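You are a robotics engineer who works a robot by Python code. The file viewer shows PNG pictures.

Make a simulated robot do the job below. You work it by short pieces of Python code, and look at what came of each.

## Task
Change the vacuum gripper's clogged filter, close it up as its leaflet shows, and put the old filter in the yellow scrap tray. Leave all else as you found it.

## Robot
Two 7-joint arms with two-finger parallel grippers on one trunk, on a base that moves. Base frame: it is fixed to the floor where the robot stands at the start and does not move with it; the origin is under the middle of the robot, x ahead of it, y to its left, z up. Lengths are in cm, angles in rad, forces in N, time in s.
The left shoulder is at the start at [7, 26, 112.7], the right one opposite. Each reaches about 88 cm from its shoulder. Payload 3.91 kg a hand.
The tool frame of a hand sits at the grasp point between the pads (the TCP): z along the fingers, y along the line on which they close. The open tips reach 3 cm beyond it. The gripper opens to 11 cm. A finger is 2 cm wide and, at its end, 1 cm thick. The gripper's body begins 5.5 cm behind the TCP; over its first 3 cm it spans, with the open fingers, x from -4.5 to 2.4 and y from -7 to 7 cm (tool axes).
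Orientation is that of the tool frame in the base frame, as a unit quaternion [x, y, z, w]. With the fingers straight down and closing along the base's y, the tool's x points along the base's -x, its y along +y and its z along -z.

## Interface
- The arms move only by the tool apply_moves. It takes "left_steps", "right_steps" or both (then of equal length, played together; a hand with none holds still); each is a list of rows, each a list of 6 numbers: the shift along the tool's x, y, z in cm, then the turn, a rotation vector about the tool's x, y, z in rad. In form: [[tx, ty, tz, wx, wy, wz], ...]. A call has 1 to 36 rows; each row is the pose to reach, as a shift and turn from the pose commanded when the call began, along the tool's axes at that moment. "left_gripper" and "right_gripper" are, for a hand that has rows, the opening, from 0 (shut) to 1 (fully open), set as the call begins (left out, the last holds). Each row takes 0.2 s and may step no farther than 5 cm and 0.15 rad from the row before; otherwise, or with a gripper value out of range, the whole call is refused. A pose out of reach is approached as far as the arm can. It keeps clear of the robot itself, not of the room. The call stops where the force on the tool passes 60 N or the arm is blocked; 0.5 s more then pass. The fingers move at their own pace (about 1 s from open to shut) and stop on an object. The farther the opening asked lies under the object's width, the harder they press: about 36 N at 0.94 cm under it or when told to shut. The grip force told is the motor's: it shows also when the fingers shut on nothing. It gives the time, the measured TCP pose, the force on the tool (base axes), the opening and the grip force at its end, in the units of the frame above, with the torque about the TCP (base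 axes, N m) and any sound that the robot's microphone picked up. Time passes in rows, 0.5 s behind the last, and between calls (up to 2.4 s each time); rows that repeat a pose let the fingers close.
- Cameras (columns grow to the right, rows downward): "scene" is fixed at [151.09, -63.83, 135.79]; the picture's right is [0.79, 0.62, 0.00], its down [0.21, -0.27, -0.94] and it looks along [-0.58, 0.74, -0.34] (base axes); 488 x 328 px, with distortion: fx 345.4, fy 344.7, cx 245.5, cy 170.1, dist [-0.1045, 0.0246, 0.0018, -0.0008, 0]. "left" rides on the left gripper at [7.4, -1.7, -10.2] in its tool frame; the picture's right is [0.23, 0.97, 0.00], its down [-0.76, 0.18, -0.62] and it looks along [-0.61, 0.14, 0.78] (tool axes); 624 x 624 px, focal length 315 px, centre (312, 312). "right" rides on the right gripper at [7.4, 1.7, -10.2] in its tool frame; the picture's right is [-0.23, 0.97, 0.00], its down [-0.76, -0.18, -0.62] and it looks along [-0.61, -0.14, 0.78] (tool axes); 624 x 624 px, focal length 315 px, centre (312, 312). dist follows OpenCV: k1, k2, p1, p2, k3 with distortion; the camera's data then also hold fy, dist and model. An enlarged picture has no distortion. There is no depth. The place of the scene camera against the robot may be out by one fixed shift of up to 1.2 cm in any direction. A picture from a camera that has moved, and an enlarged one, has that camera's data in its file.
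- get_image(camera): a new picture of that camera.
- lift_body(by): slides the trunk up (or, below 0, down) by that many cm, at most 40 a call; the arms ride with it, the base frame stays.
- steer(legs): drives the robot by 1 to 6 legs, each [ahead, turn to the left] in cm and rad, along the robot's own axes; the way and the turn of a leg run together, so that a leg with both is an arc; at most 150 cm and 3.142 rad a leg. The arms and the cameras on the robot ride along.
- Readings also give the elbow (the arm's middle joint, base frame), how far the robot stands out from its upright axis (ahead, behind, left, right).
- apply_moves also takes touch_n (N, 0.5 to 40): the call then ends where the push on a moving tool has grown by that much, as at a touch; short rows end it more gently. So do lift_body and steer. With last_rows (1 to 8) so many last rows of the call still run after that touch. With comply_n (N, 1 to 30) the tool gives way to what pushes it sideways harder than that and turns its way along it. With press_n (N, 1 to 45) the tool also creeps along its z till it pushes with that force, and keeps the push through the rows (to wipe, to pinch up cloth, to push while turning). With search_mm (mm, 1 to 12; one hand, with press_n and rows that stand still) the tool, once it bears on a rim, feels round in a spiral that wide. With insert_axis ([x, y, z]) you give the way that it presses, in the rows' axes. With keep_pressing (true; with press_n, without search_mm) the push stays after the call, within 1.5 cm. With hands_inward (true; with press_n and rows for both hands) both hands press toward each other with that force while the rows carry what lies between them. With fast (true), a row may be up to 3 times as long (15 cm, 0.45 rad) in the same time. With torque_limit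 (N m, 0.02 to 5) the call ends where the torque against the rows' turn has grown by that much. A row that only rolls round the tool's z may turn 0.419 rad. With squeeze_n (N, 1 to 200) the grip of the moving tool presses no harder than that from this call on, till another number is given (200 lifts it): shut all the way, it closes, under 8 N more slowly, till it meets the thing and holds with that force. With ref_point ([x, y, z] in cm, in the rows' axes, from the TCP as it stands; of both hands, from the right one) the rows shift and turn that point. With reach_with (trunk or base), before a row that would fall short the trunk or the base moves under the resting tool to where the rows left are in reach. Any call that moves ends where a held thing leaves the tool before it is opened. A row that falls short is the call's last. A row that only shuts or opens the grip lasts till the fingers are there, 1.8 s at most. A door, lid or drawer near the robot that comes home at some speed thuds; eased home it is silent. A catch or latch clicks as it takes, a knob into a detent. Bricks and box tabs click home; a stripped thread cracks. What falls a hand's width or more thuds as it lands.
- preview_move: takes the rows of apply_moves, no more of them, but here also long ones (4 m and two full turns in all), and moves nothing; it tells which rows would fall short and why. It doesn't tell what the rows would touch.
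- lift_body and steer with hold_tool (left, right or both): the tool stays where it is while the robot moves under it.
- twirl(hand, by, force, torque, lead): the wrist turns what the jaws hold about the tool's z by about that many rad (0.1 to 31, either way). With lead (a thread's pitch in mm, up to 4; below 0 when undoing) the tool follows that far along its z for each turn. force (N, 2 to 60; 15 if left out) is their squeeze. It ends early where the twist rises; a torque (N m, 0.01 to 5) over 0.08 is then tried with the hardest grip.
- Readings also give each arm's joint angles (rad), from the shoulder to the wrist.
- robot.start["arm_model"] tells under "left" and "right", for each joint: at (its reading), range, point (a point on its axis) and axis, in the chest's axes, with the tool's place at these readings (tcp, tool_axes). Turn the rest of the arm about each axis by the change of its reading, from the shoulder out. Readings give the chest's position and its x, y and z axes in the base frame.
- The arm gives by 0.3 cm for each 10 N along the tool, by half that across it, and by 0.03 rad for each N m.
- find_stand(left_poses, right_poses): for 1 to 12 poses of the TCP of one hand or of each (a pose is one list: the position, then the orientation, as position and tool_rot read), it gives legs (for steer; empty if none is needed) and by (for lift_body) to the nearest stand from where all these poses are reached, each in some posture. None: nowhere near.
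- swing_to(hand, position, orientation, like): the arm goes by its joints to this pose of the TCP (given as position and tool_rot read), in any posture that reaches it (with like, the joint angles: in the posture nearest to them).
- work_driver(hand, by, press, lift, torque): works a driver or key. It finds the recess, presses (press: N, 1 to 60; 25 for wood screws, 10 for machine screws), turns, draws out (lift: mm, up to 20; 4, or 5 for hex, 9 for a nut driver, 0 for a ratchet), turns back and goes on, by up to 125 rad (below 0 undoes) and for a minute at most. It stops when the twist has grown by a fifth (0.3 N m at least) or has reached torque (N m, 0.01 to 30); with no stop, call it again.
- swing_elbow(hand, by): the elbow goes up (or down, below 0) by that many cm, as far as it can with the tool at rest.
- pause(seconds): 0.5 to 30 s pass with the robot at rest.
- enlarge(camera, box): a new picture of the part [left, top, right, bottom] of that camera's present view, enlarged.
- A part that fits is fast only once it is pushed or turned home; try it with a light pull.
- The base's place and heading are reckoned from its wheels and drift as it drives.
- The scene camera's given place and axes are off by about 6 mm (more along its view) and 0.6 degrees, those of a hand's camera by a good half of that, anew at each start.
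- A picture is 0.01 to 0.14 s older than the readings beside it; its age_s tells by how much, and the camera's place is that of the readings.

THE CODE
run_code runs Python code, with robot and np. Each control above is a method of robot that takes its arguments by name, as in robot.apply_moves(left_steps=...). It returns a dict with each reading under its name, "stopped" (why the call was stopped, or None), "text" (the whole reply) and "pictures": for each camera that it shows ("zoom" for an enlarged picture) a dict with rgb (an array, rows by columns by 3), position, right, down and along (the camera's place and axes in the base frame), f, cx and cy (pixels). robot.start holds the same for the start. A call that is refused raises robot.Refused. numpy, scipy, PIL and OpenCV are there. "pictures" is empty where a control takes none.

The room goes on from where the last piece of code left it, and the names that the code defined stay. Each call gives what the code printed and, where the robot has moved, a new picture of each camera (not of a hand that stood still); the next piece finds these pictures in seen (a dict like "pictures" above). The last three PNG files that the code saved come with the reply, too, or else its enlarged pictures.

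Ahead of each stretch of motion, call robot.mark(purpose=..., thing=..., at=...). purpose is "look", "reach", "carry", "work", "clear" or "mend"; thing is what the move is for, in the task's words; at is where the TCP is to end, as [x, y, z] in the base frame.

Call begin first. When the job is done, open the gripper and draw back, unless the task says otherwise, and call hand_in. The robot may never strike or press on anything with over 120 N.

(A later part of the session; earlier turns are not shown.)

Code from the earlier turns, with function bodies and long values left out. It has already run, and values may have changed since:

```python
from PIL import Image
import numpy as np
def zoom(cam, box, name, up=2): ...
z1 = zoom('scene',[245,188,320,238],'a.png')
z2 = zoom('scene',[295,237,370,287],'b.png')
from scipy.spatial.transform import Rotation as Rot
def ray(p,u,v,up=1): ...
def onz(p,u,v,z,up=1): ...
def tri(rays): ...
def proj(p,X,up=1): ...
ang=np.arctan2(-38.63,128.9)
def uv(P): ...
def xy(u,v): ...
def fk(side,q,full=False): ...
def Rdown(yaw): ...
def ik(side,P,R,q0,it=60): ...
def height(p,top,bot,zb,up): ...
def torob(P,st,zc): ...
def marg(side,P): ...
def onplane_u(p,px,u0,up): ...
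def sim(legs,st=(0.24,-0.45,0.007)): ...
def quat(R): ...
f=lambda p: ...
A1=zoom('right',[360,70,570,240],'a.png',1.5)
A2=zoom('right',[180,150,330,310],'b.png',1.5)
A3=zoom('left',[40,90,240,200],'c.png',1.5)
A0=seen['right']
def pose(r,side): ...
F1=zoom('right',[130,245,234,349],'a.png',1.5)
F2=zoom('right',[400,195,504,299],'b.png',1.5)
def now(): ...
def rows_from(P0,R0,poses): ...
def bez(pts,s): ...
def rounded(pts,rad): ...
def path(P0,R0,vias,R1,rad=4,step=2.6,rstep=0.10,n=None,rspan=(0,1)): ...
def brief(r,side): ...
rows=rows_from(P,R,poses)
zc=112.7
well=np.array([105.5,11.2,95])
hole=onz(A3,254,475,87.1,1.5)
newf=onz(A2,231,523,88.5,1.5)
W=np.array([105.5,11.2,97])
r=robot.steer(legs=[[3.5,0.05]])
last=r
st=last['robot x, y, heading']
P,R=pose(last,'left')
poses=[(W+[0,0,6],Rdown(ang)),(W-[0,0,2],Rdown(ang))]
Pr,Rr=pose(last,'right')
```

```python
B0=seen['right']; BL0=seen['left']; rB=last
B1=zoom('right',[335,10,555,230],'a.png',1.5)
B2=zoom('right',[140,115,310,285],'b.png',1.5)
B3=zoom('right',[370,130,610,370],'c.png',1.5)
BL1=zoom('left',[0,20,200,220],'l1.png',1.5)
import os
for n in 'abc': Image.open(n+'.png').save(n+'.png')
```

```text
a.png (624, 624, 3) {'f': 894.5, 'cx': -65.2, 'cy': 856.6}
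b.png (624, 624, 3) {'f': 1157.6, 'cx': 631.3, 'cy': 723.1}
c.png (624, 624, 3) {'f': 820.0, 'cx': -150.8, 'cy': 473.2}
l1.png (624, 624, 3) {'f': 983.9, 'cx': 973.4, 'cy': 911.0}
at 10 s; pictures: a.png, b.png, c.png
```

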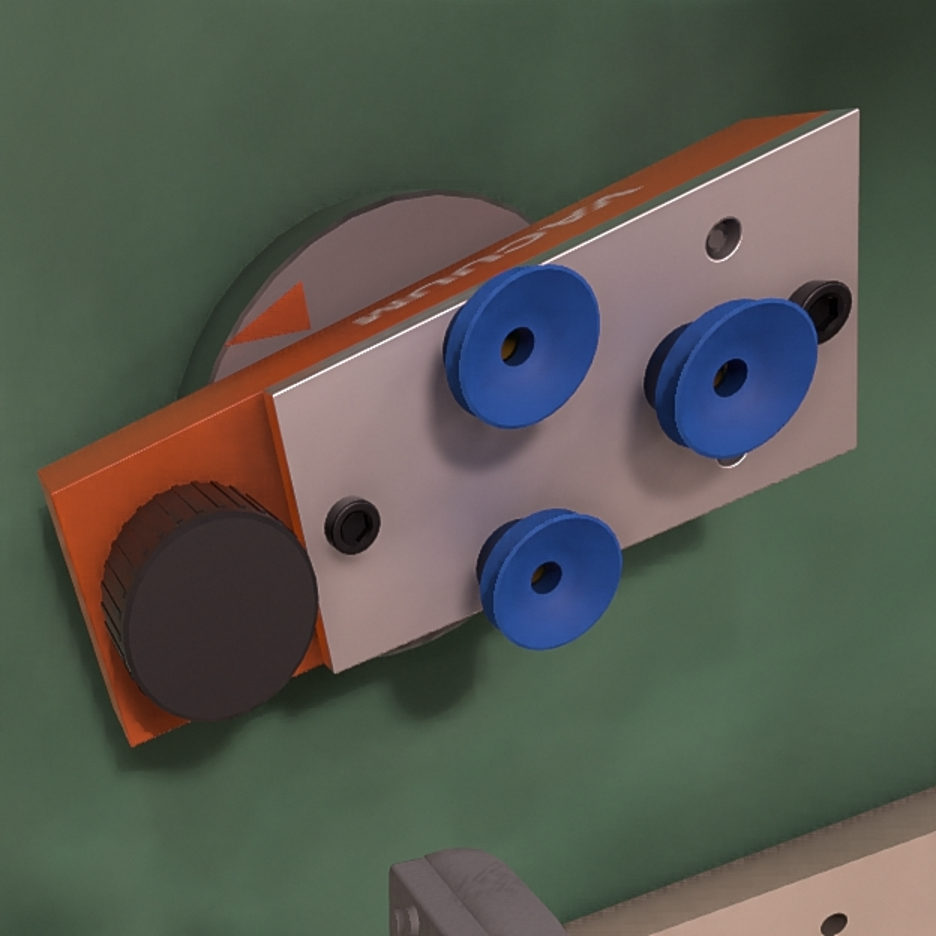

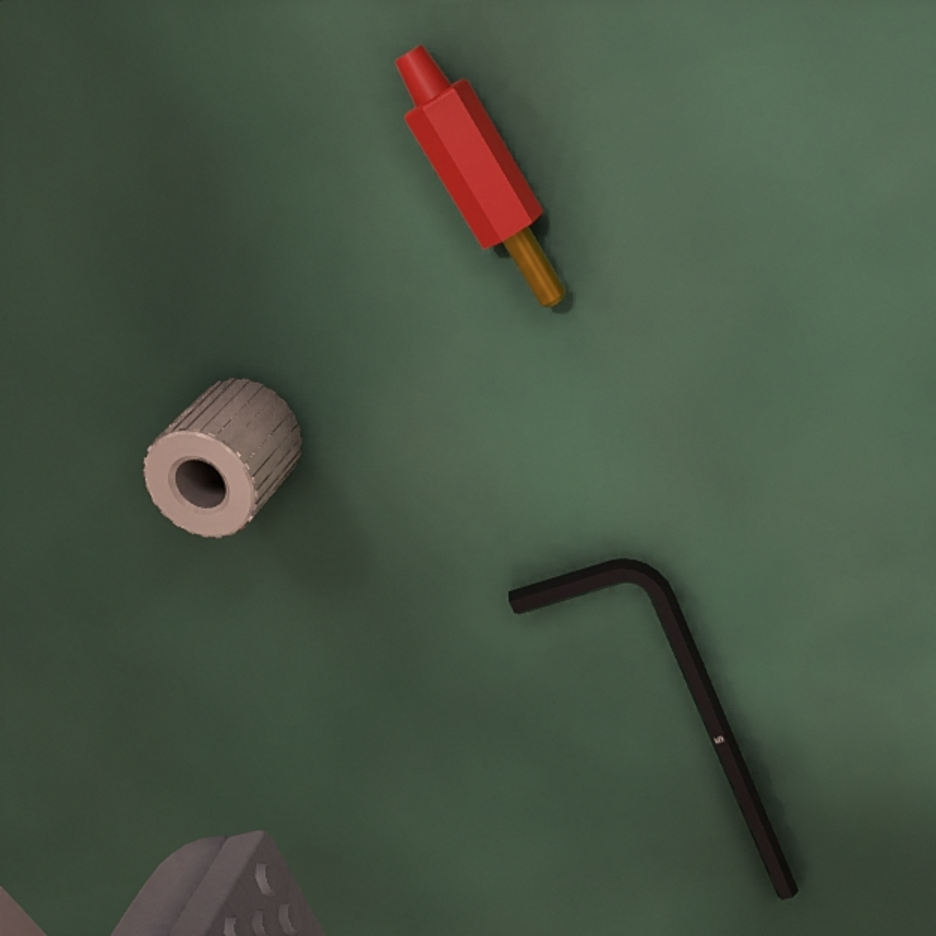

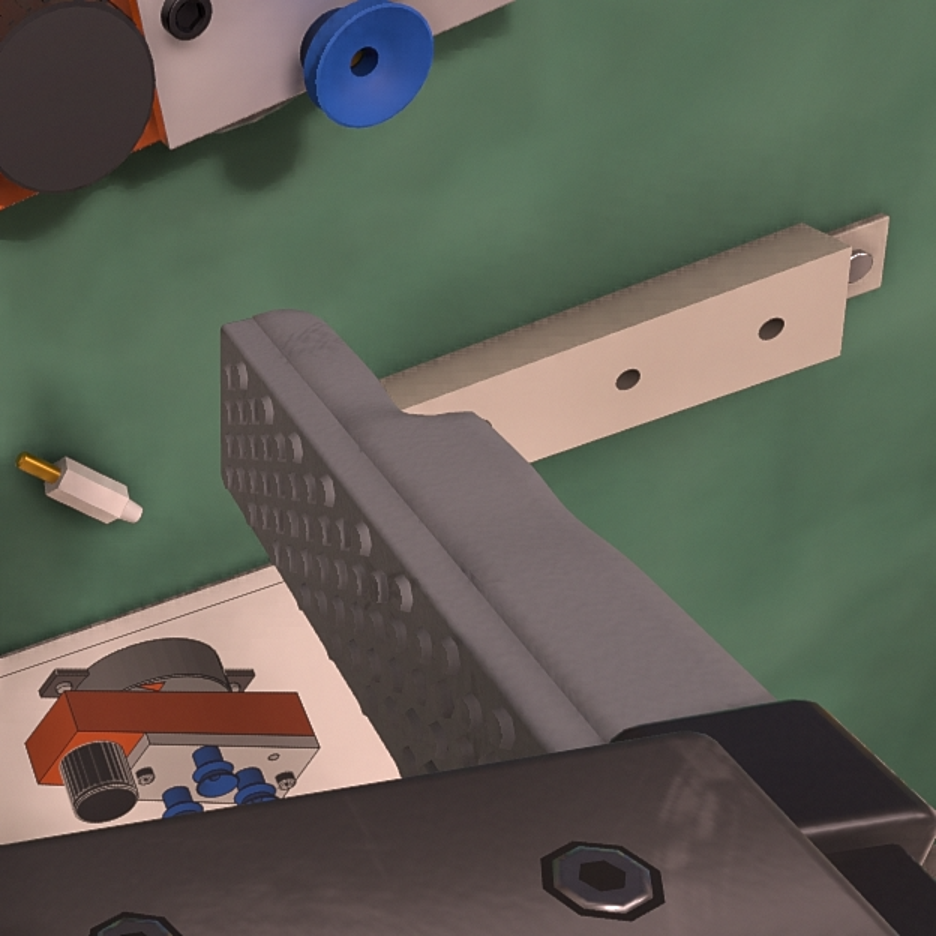

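```python
c=onz(B1,219,614,94.8,1.5); print(c)
def go(side,vias,R1,grip=None,rad=4,step=2.6,rstep=0.10,n=None,rspan=(0,1),start=None,**kw):
    global last
    P,R=pose(last,side) if start is None else start
    rows=rows_from(P,R,path(P,R,vias,R1,rad,step,rstep,n,rspan))
    a={side+'_steps':rows}
    if grip is not None: a[side+'_gripper']=grip
    last=robot.apply_moves(**a,**kw); brief(last,side); return last
robot.mark(purpose='reach',thing="vacuum gripper's filter cap",at=[float(c[0]),float(c[1]),96.0])
go('right',[[c[0],c[1],110],[c[0],c[1],101.5]],Rdown(ang),grip=0.6,rad=7)
rC=last
C0=robot.get_image(camera='right')['pictures']['right']
```

```text
[105.474  11.117  94.8  ]
right t 13.5 P [105.45  11.14 101.48] yaw -0.295 z [ 0.001 -0.004 -1.   ] F [0.2, -0.3, -0.4] T [-0.01, 0.0, -0.01] gap 6.57 grip 0.1 q [2.377, 0.222, -2.114, 2.121, -0.883, 0.51, -1.445] stopped None
    ["right joints allow a turn about the tool's z of: [4.363, -1.571]"]
at 13 s; pictures: scene, right
```

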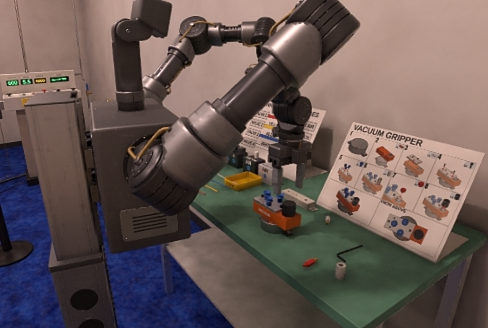

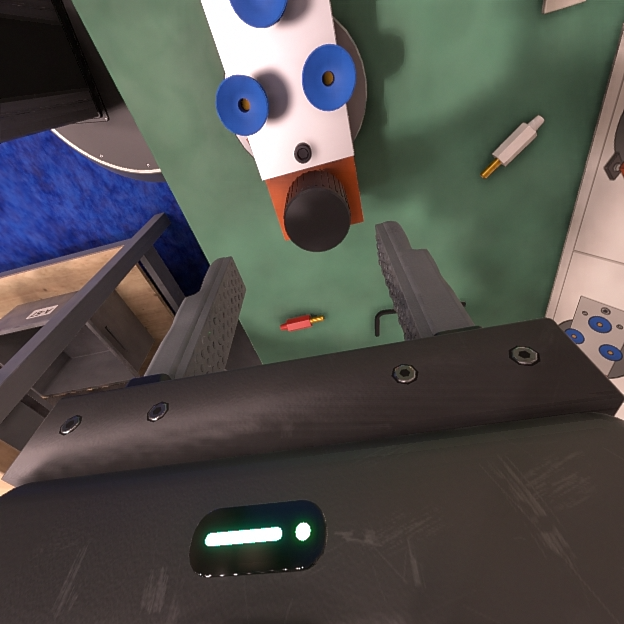

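```python
C1=zoom('right',[235,110,395,270],'a.png',1.5)
C2=zoom('right',[200,190,440,430],'b.png',1.5)
SC=zoom('scene',[245,165,335,225],'c.png',2)
```

```text
a.png (624, 624, 3) {'f': 1229.9, 'cx': 300.3, 'cy': 787.8}
b.png (624, 624, 3) {'f': 820.0, 'cx': 291.2, 'cy': 317.2}
c.png (327, 488, 3) {'f': 1853.3, 'cx': 2.8, 'cy': 28.8}
at 13 s; pictures: a.png, b.png, c.png
```

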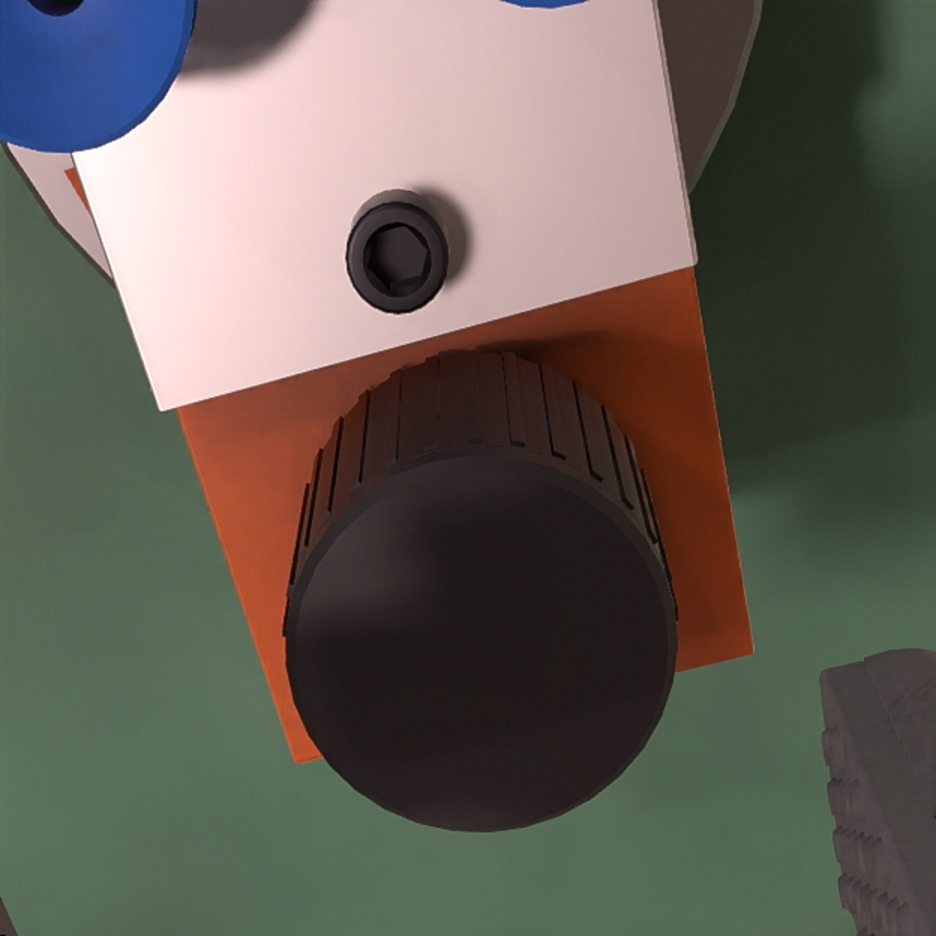

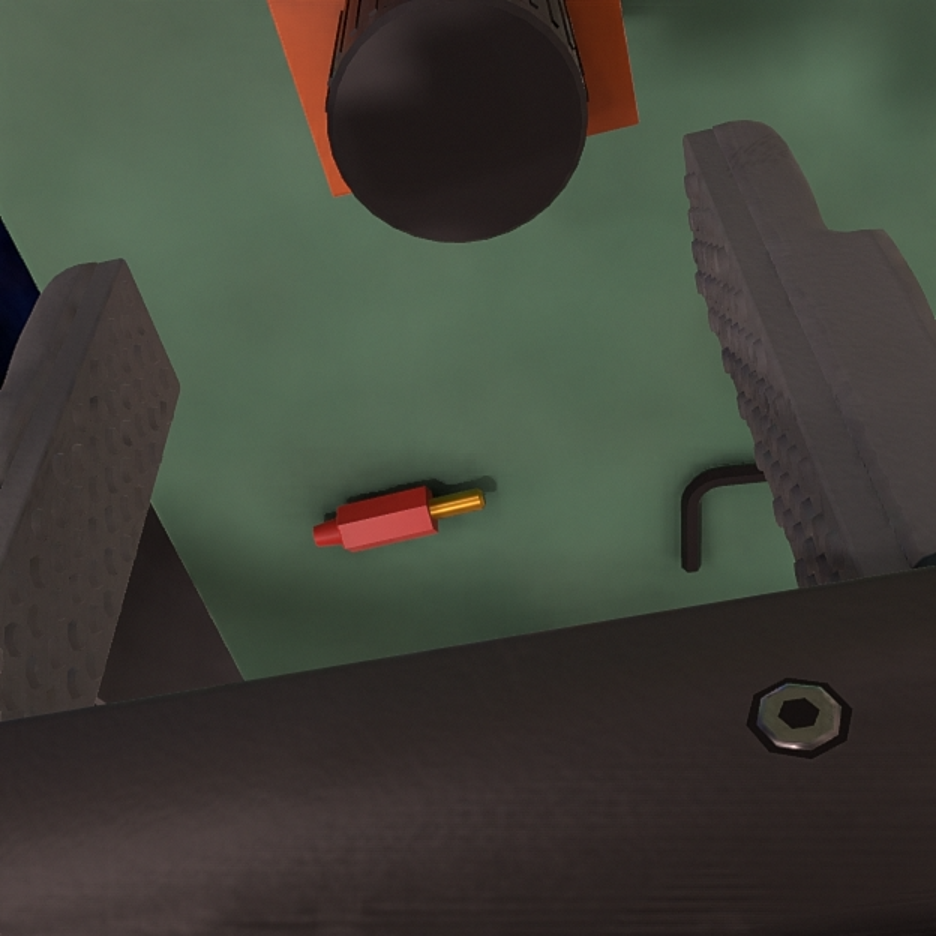

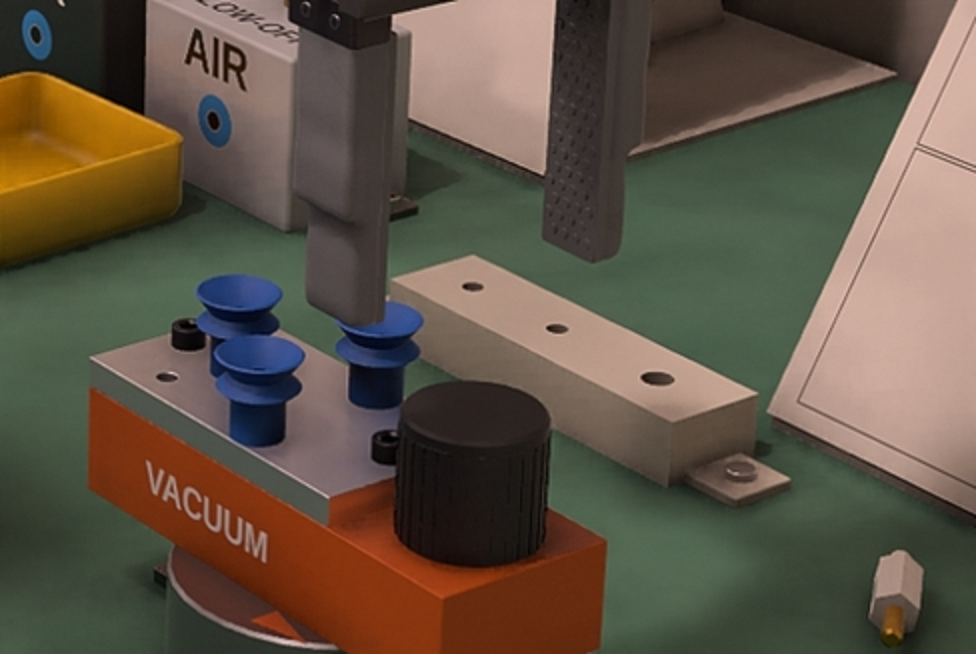

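```python
C3=zoom('right',[200,0,380,180],'a.png',1.5)
C4=zoom('right',[440,0,624,184],'b.png',1.5)
```

```text
a.png (624, 624, 3) {'f': 1093.3, 'cx': 388.3, 'cy': 1081.6}
b.png (624, 624, 3) {'f': 1069.5, 'cx': -434.1, 'cy': 1058.1}
at 13 s; pictures: a.png, b.png
```

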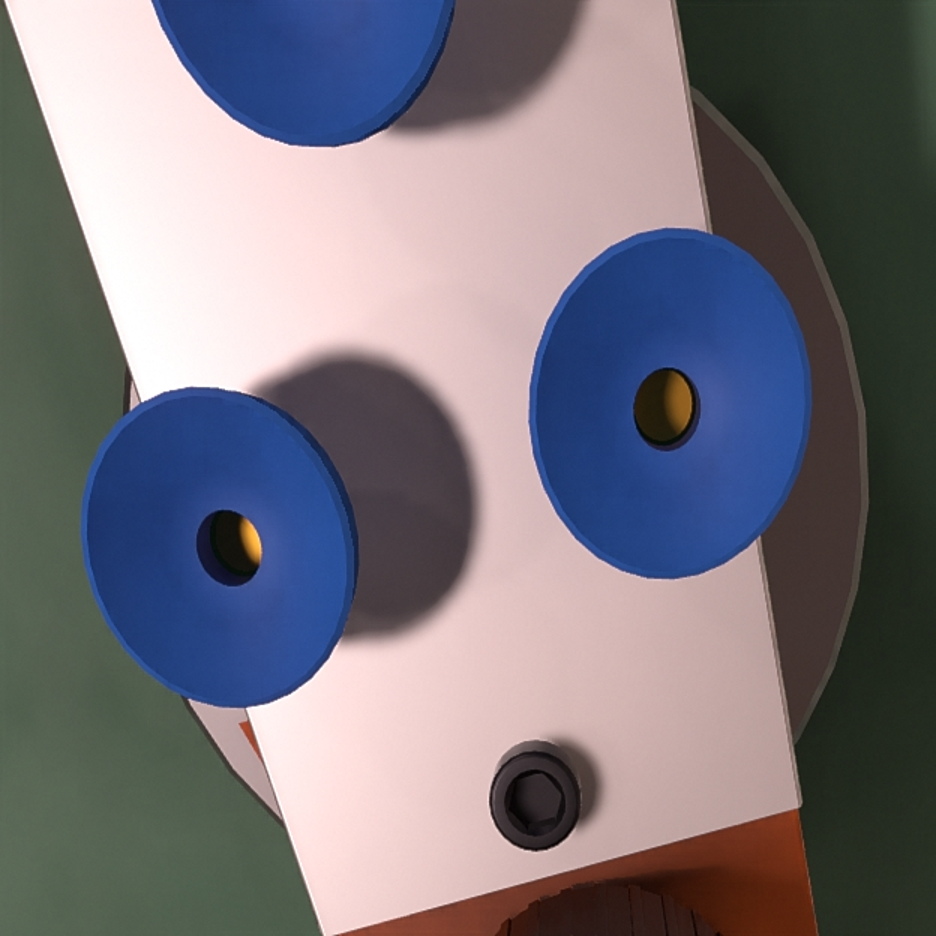

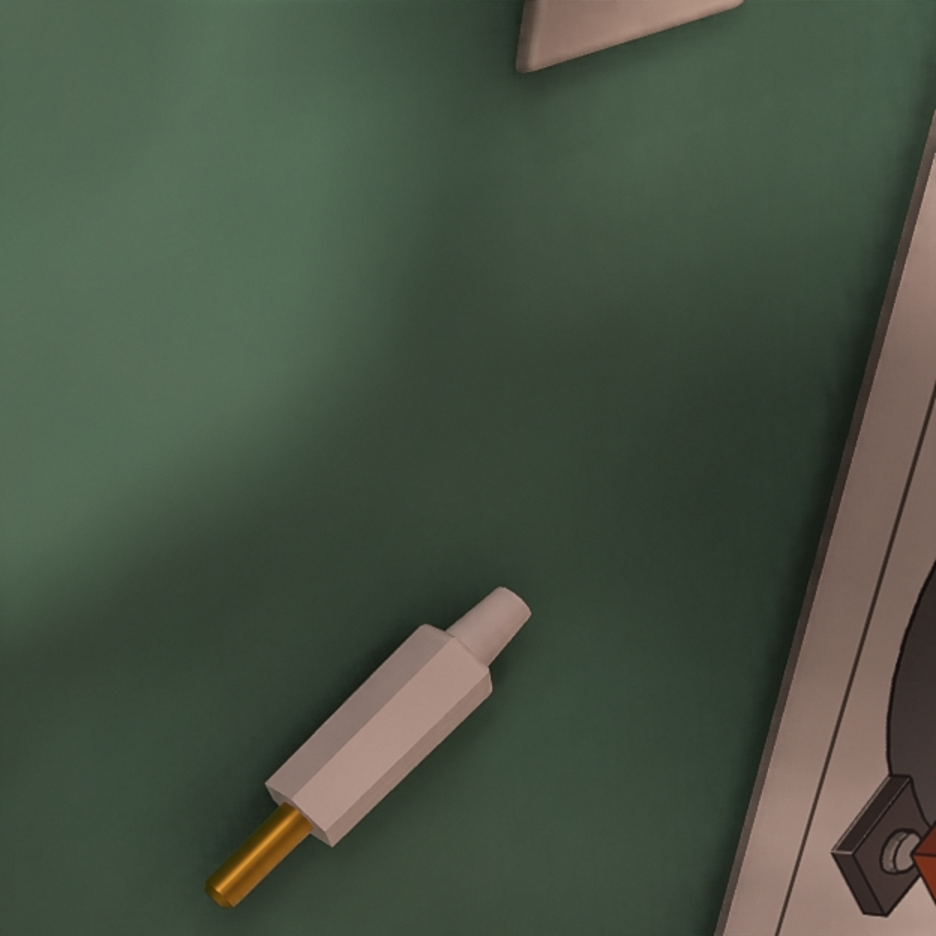

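```python
from scipy.optimize import least_squares
def nrm(p,u,v,up):
    u=(u+0.5)/up-0.5; v=(v+0.5)/up-0.5
    return np.array([(u+0.5-p['cx'])/p['f'],(v+0.5-p['cy'])/p['f']])
def camR(p):
    M=np.array([p['right'],p['down'],p['along']]).T; U,_,Vt=np.linalg.svd(M); return U@Vt
NOM={'right':(np.array([7.4,1.7,-10.2]),camR(dict(right=[-0.2272,0.9738,0],down=[-0.761,-0.1776,-0.624],along=[-0.6077,-0.1418,0.7814]))),
     'left':(np.array([7.4,-1.7,-10.2]),camR(dict(right=[0.2272,0.9738,0],down=[-0.761,0.1776,-0.624],along=[-0.6077,0.1418,0.7814])))}
VIEWS={}; OBS=[]; FOBS=[]
def addview(name,r,side,pic,sp=0.04,sr=0.0012):
    P,R=pose(r,side); R2=camR(pic)@NOM[side][1].T
    Rm=R@Rot.from_rotvec(Rot.from_matrix(R.T@R2).as_rotvec()*0.55).as_matrix()
    VIEWS[name]=dict(side=side,P=P,R=Rm,sp=sp,sr=sr)
def ob(view,pic,up,**pts):
    for k,(u,v) in pts.items(): OBS.append((view,k,nrm(pic,u,v,up),1.5/up/pic['f']))
def fob(side,pic,up,gap,lst):
    for sx,sy,u,v in lst: FOBS.append((side,sx,sy,gap,nrm(pic,u,v,up),0.0012))
VIEWS['S']=dict(side='scene',P=np.array(z1['position']),R=camR(z1),sp=2.0,sr=0.02)
addview('B',rB,'right',B1); addview('C',rC,'right',C1)
ob('B',B1,1.5,bf=(55,493),bb=(132,747),pf=(273,395),pb=(334,673),pf2=(859,109),screw=(353,526),pin=(724,239),cupf=(517,346),cupb=(545.5,577.5),h2=(834,923),bf0=(37,472))
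ob('C',C1,1.5,bf=(296,763),bb=(754,653),pf=(161,411),pb=(697,264),screw=(397,258))
ob('C',C3,1.5,cupf=(230,548),cupb=(667,409))
ob('S',z1,2,bf=(530,417),bb=(728,348),pf=(396,297),pf2=(109,130),screw=(464,226),pin=(201,153),h1=(789,155),h2=(668,95),h3=(567,45),bf0=(526,551))
ob('B',B3,1.5,h3=(771,328),wtip=(20,461))
ob('C',C4,1.5,wtip=(217,897))
ob('S',SC,2,wtip=(892,637))
ob('B',B2,1.5,newf=(199,483.5),rtip=(556,303),keyend=(512,602))
ob('C',C2,1.5,rtip=(485,499),keyend=(691,568))
ob('S',z2,2,newf=(594,358),keyend=(643,316))
fob('right',F1,1.5,10.97,[(1,-1,524,186),(-1,-1,682,472)]); fob('right',F2,1.5,10.97,[(1,1,239,166),(-1,1,241,520)])
fob('right',C2,1.5,6.57,[(1,-1,124,258),(-1,-1,181,388),(1,1,682,136)])
CAL={}
def bundle(show=True):
    vn=list(VIEWS); cnt={}
    for o in OBS: cnt.setdefault(o[1],set()).add(o[0])
    pn=[k for k in cnt if len(cnt[k])>1]; ob_=[o for o in OBS if o[1] in pn]
    def cams(x):
        M={s:(NOM[s][0]+x[6*i:6*i+3],NOM[s][1]@Rot.from_rotvec(x[6*i+3:6*i+6]).as_matrix()) for i,s in enumerate(('right','left'))}
        C={};T={}
        for i,n in enumerate(vn):
            v=VIEWS[n]; d=x[15+6*i:21+6*i]; P=v['P']+d[:3]; R=v['R']@Rot.from_rotvec(d[3:]).as_matrix(); T[n]=(P,R)
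            C[n]=(P,R) if v['side']=='scene' else (P+R@M[v['side']][0],R@M[v['side']][1])
        return M,C,T
    n0=15+6*len(vn); x0=np.zeros(n0+3*len(pn)); M,C,T=cams(x0)
    for j,k in enumerate(pn):
        rs=[]
        for o in ob_:
            if o[1]==k: d=C[o[0]][1]@np.r_[o[2],1]; rs.append((C[o[0]][0],d/np.linalg.norm(d)))
        x0[n0+3*j:n0+3*j+3]=tri(rs)[0]
    def res(x):
        M,C,T=cams(x); out=[]
        for v,k,m,s in ob_:
            j=pn.index(k); X=C[v][1].T@(x[n0+3*j:n0+3*j+3]-C[v][0]); out+=list((X[:2]/X[2]-m)/s)
        for side,sx,sy,gap,m,s in FOBS:
            X=M[side][1].T@(np.array([sx*(1+x[12]),sy*(gap/2+x[13]),3+x[14]])-M[side][0]); out+=list((X[:2]/X[2]-m)/s)
        for i in (0,1): out+=list(x[6*i:6*i+3]/0.3)+list(x[6*i+3:6*i+6]/0.006)
        out+=[x[12]/0.05,x[13]/0.1,x[14]/0.05]
        for i,n in enumerate(vn): d=x[15+6*i:21+6*i]; out+=list(d[:3]/VIEWS[n]['sp'])+list(d[3:]/VIEWS[n]['sr'])
        return np.array(out)
    s=least_squares(res,x0,x_scale='jac',loss='soft_l1',f_scale=2); x=s.x; M,C,T=cams(x)
    CAL.update(M=M,C=C,T=T,pts={k:x[n0+3*j:n0+3*j+3] for j,k in enumerate(pn)})
    rr=res(x); print('rms',np.sqrt(np.mean(rr**2)).round(2),'mountR',x[:3],x[3:6]*57.3,'mountL',x[6:9],x[9:12]*57.3,'finger',x[12:15])
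    for i,o in enumerate(ob_):
        if np.abs(rr[2*i:2*i+2]).max()>2.5: print(' outlier',o[0],o[1],rr[2*i:2*i+2])
    if show:
        for i,n in enumerate(vn): print(n,x[15+6*i:18+6*i],x[18+6*i:21+6*i]*57.3)
        for k,X in CAL['pts'].items(): print(k,X)
bundle()
def vray(view,pic,u,v,up):
    o,R=CAL['C'][view]; d=R@np.r_[nrm(pic,u,v,up),1]; return o,d/np.linalg.norm(d)
def vz(view,pic,u,v,z,up=1.5):
    o,d=vray(view,pic,u,v,up); return o+d*(z-o[2])/d[2]
def vproj(view,pic,X,up=1.5):
    o,R=CAL['C'][view]; Y=(np.array(X,float)-o)@R
    return np.stack([(pic['cx']+pic['f']*Y[...,0]/Y[...,2])*up-0.5,(pic['cy']+pic['f']*Y[...,1]/Y[...,2])*up-0.5],-1)
def fitcircle(sets,x0,fix=None):
    def res(x):
        out=[np.linalg.norm(vz(vw,pic,u,v,x[2],up)[:2]-x[:2])-x[3] for vw,pic,up,pts in sets for u,v in pts]
        for i,val in (fix or {}).items(): out.append((x[i]-val)*10)
        return out
    s=least_squares(res,x0); return s.x,np.abs(s.fun).max()
print(fitcircle([('C',C1,1.5,[(286,650),(478,832),(677,645),(478,457),(340,778),(620,777)]),('B',B1,1.5,[(123,632),(208,720),(317,598),(232,508)]),('S',z1,2,[(482,196),(571,157),(661,198),(571,238)])],[105.5,11,94.8,2]))
```

```text
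rms 0.41 mountR [-0.382  0.151  0.041] [0.272 0.214 0.195] mountL [ 0. -0. -0.] [ 0. -0. -0.] finger [-0.04   0.046 -0.001]
S [-0.144  2.468  0.069] [-0.186 -1.371 -0.167]
B [ 0.001 -0.006 -0.001] [0.003 0.015 0.01 ]
C [-0.001  0.006  0.001] [-0.014 -0.    -0.006]
bf [106.885   8.493  91.114]
bb [108.429  13.825  91.037]
pf [102.614   9.7    92.012]
pb [104.113  15.017  91.968]
pf2 [92.563 12.513 91.991]
screw [102.503  12.575  92.544]
pin [95.013 12.827 92.012]
cupf [99.089 11.429 93.834]
cupb [100.186  15.36   93.807]
h2 [95.88  32.063 86.888]
bf0 [106.944   8.464  87.958]
h3 [92.04  33.148 86.887]
wtip [112.201  23.171  85.454]
newf [125.838   3.022  88.231]
rtip [118.644   5.401  85.496]
keyend [124.325   9.203  85.051]
(array([105.599,  11.732,  94.539,   1.896]), np.float64(0.07426379317233955))
at 13 s; pictures: none, as the robot has not moved
```

```python
capc=np.array([105.60,11.73]); YW=-0.273
robot.mark(purpose='reach',thing="vacuum gripper's filter cap",at=[105.6,11.73,95.9])
go('right',[[*capc,99],[*capc,95.9]],Rdown(YW),grip=0.45,rad=2,step=1.1)
rD=last
D1=zoom('right',[225,170,405,350],'a.png',1.5)
D2=zoom('right',[180,0,420,240],'b.png',1.5)
SD=zoom('scene',[255,180,325,227],'c.png',2)
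```

```text
right t 15.1 P [105.73  11.94  95.86] yaw -0.267 z [-0.004  0.001 -1.   ] F [-0.1, 0.2, -0.6] T [-0.02, 0.0, 0.0] gap 4.96 grip 0.0 q [2.262, 0.19, -2.175, 2.124, -0.846, 0.361, -1.471] stopped None
    ["right joints allow a turn about the tool's z of: [4.538, -1.571]"]
a.png (624, 624, 3) {'f': 1093.3, 'cx': 301.6, 'cy': 492.3}
b.png (624, 624, 3) {'f': 820.0, 'cx': 343.2, 'cy': 811.2}
c.png (327, 488, 3) {'f': 2382.9, 'cx': -65.4, 'cy': -68.8}
at 15 s; pictures: scene, right, a.png, b.png, c.png
```

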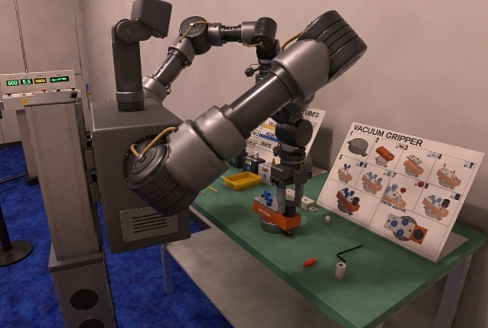

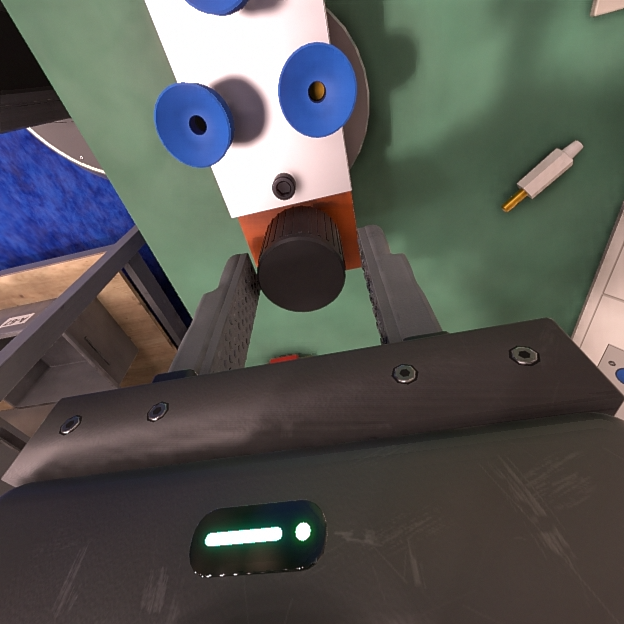

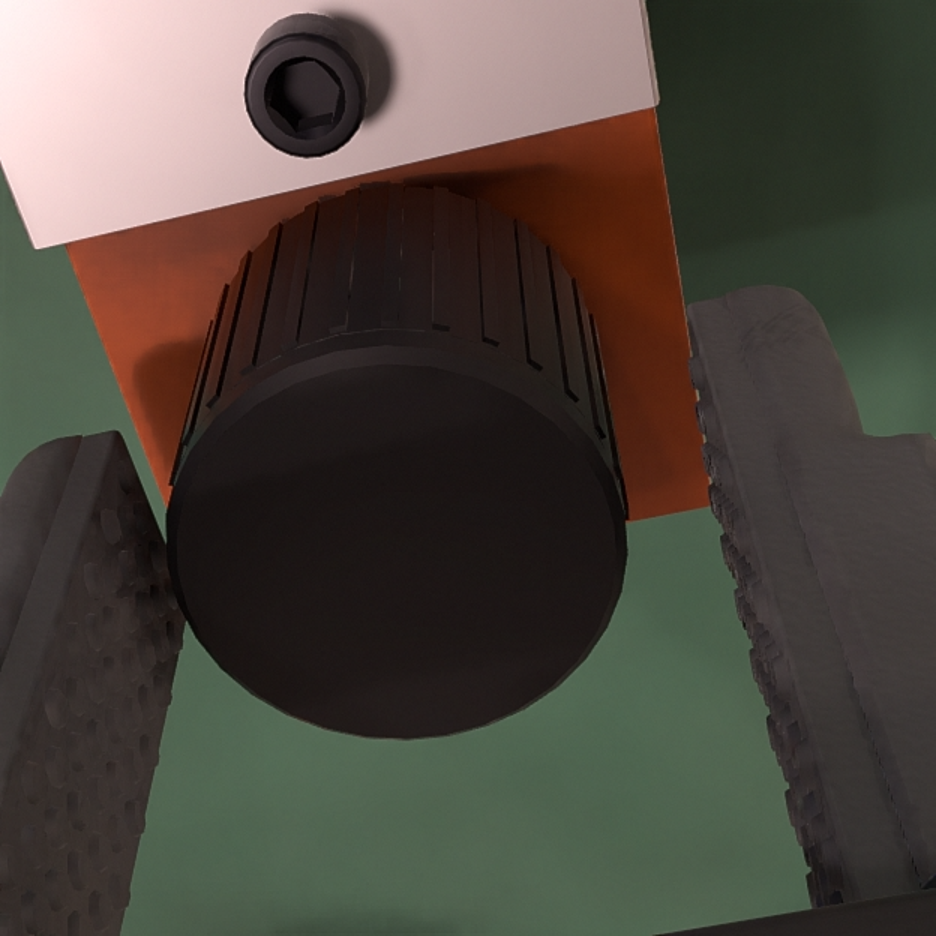

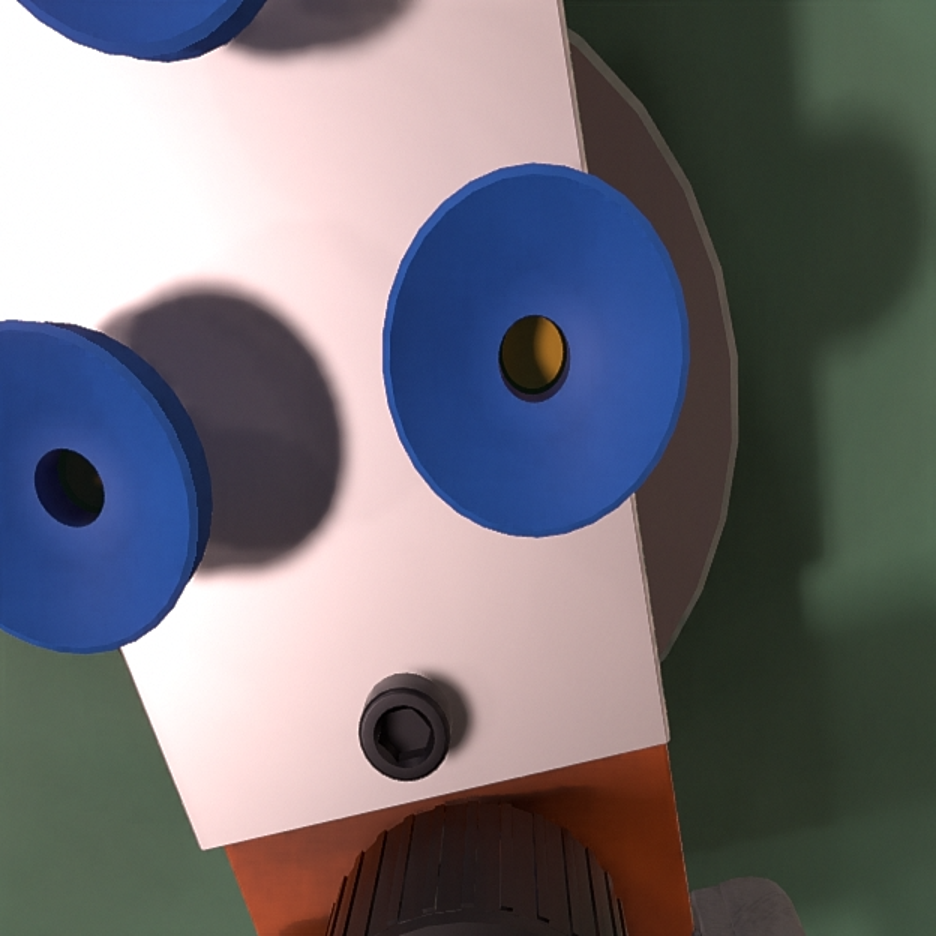

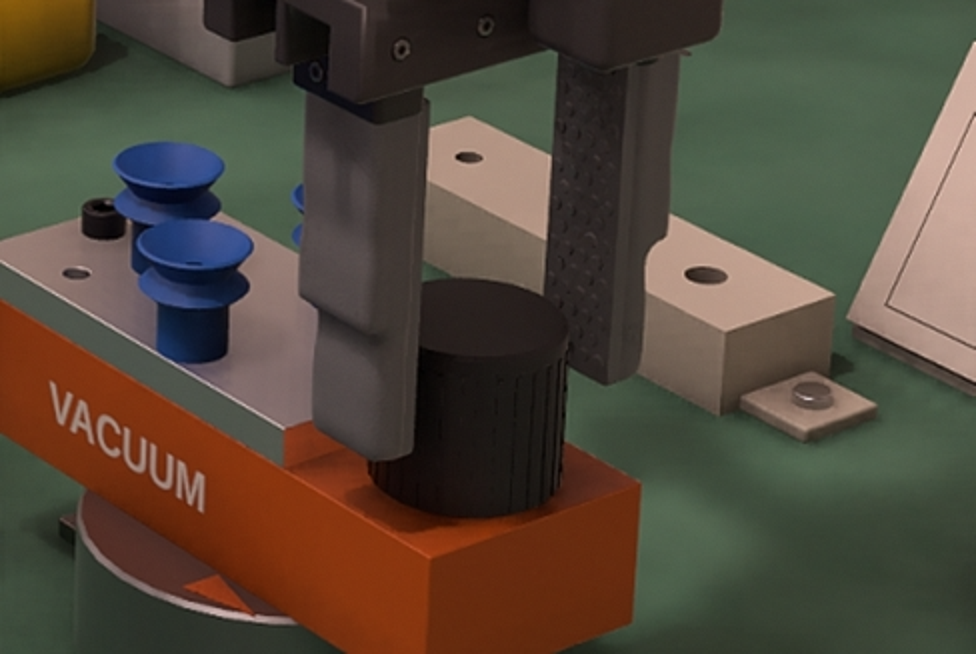

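```python
addview('D',rD,'right',D1,sp=0.1,sr=0.002)
for n in 'BC': VIEWS[n]['sp']=0.1; VIEWS[n]['sr']=0.002
ob('D',D1,1.5,pf=(36,249),pb=(659,104),screw=(305,95))
ob('D',D2,1.5,cupf=(69.5,488),cupb=(535,359))
ob('D',seen['right'],1,wtip=(504.5,209.5))
fob('right',D1,1.5,4.96,[(1,-1,119,430),(1,1,686,305)])
bundle()
capsets=[('C',C1,1.5,[(286,650),(478,832),(677,645),(478,457),(340,778),(620,777)]),('B',B1,1.5,[(123,632),(208,720),(317,598),(232,508)]),('S',z1,2,[(482,196),(571,157),(661,198),(571,238)]),('D',D1,1.5,[(166,530),(627,545),(400,345),(400,739)])]
cc,_=fitcircle(capsets,[105.5,11,94.8,2]); print(cc,_)
P,R=CAL['T']['D']; print('cap in tool',R.T@(cc[:3]-P),P)
for n,p in (('B',B1),('C',C1),('D',D1)):
    v=VIEWS[n]; print(n,v['P'],p['position']-v['R']@NOM['right'][0],v['R'][:,2])
```

```text
rms 0.4 mountR [-0.353  0.158  0.025] [0.201 0.208 0.208] mountL [-0.  0.  0.] [-0. -0.  0.] finger [-0.038  0.057 -0.001]
S [-0.127  2.324  0.105] [-0.179 -1.328 -0.232]
B [0.004 0.001 0.022] [0.008 0.019 0.017]
C [0.    0.032 0.005] [-0.051  0.014 -0.019]
D [-0.004 -0.038 -0.027] [ 0.017 -0.004  0.019]
bf [106.896   8.517  91.102]
bb [108.443  13.859  91.03 ]
pf [102.617   9.726  92.   ]
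pb [104.119  15.057  91.94 ]
pf2 [92.546 12.551 91.967]
screw [102.504  12.611  92.528]
pin [95.001 12.865 91.992]
cupf [99.082 11.457 93.84 ]
cupb [100.183  15.397  93.801]
h2 [95.88  32.139 86.877]
bf0 [106.956   8.492  87.94 ]
h3 [92.032 33.23  86.873]
wtip [112.227  23.222  85.451]
newf [125.88    3.033  88.227]
rtip [118.674   5.421  85.495]
keyend [124.37    9.228  85.048]
[105.598  11.764  94.528   1.898] 0.08039511422941459
cap in tool [ 0.083 -0.166  1.305] [105.726  11.902  95.833]
B [111.4    8.48 112.96] [111.192   8.431 113.017] [ 0.     0.001 -1.   ]
C [105.45  11.14 101.48] [105.244  11.376 101.452] [-0.    -0.004 -1.   ]
D [105.73  11.94  95.86] [105.594  12.051  95.743] [-0.004  0.001 -1.   ]
at 15 s; pictures: none, as the robot has not moved
```

```python
def mv(side,rows,grip=None,**kw):
    global last
    a={side+'_steps':[[float(x) for x in r] for r in rows]}
    if grip is not None: a[side+'_gripper']=grip
    last=robot.apply_moves(**a,**kw); brief(last,side); return last
mv('right',[[0.08,-0.16,0,0,0,0]]*4,grip=0.0,squeeze_n=25)
E1=zoom('right',[225,170,405,350],'a.png',1.5); rE=last
```

```text
right t 15.9 P [105.42  11.65  95.85] yaw -0.267 z [-0.004  0.001 -1.   ] F [0.4, -0.2, 1.2] T [-0.01, -0.01, -0.05] gap 3.76 grip 24.3 q [2.262, 0.188, -2.171, 2.131, -0.846, 0.358, -1.463] stopped None
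    ["right joints allow a turn about the tool's z of: [4.363, -1.571]"]
a.png (624, 624, 3) {'f': 1093.3, 'cx': 301.6, 'cy': 492.3}
at 16 s; pictures: scene, right, a.png
```

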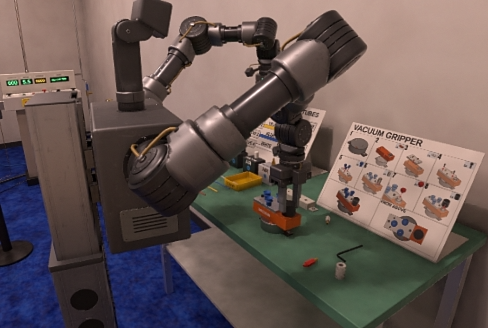

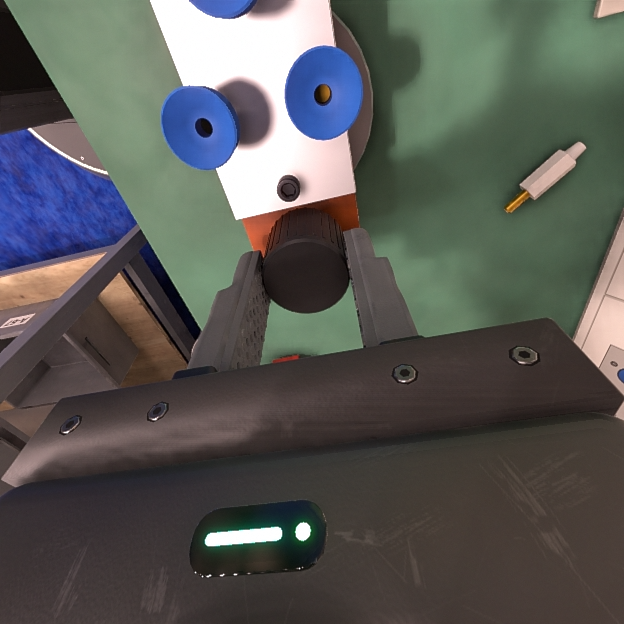

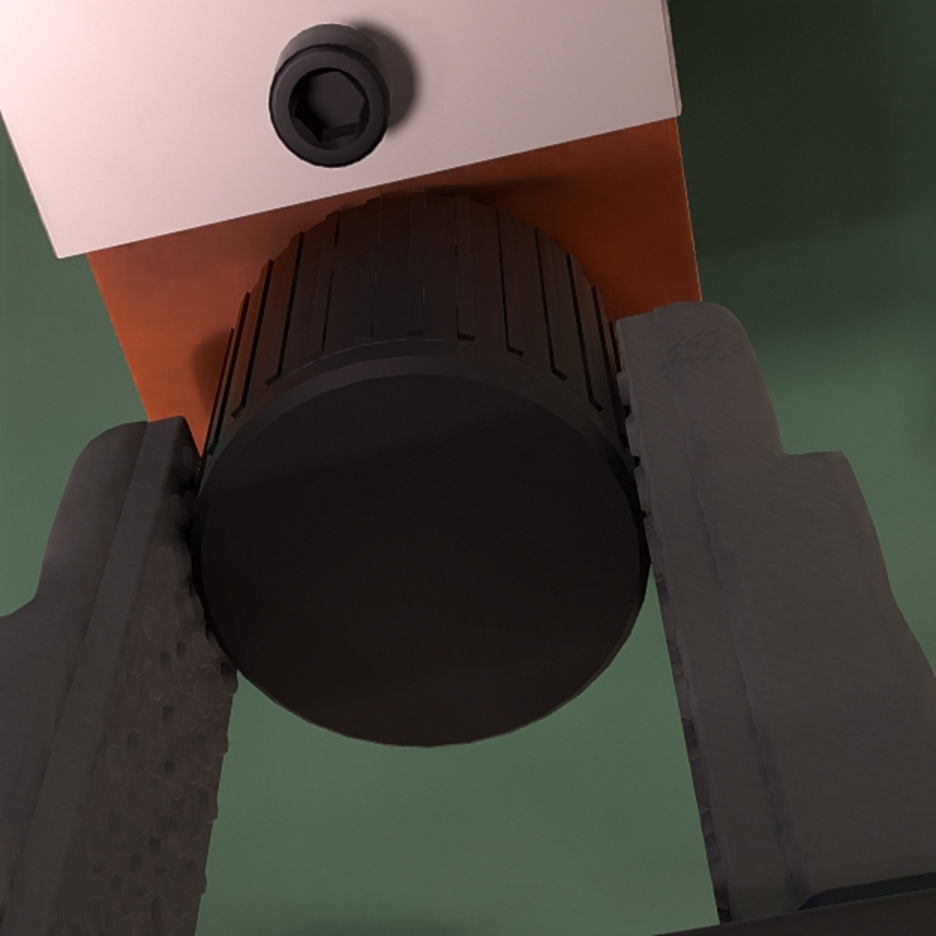

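```python
S0=zoom('scene',[262,188,316,224],'s0.png',2)
robot.mark(purpose='work',thing="vacuum gripper's filter cap",at=[105.6,11.75,96.6])
mv('right',[[0,0,-0.04*a/1.3,0,0,-a] for a in (0.06,0.16,0.3,0.5,0.75,1.0,1.2,1.3)],torque_limit=0.8,squeeze_n=36)
E2=zoom('right',[225,170,405,350],'a.png',1.5); rE2=last
S1=zoom('scene',[262,188,316,224],'c.png',2)
```

```text
s0.png (327, 488, 3) {'f': 3090.9, 'cx': -147.6, 'cy': -159.8}
right t 17.9 P [105.41  11.63  95.89] yaw 1.034 z [ 0.  0. -1.] F [1.6, 1.7, -0.1] T [-0.05, -0.04, -0.05] gap 3.71 grip 35.1 q [2.302, 0.161, -2.229, 2.133, -0.777, 0.37, -2.754] stopped None
    ["right joints allow a turn about the tool's z of: [5.76, -0.175]"]
a.png (624, 624, 3) {'f': 1093.3, 'cx': 301.6, 'cy': 492.3}
c.png (327, 488, 3) {'f': 3090.9, 'cx': -147.6, 'cy': -159.8}
at 18 s; pictures: scene, right, s0.png, a.png, c.png
```

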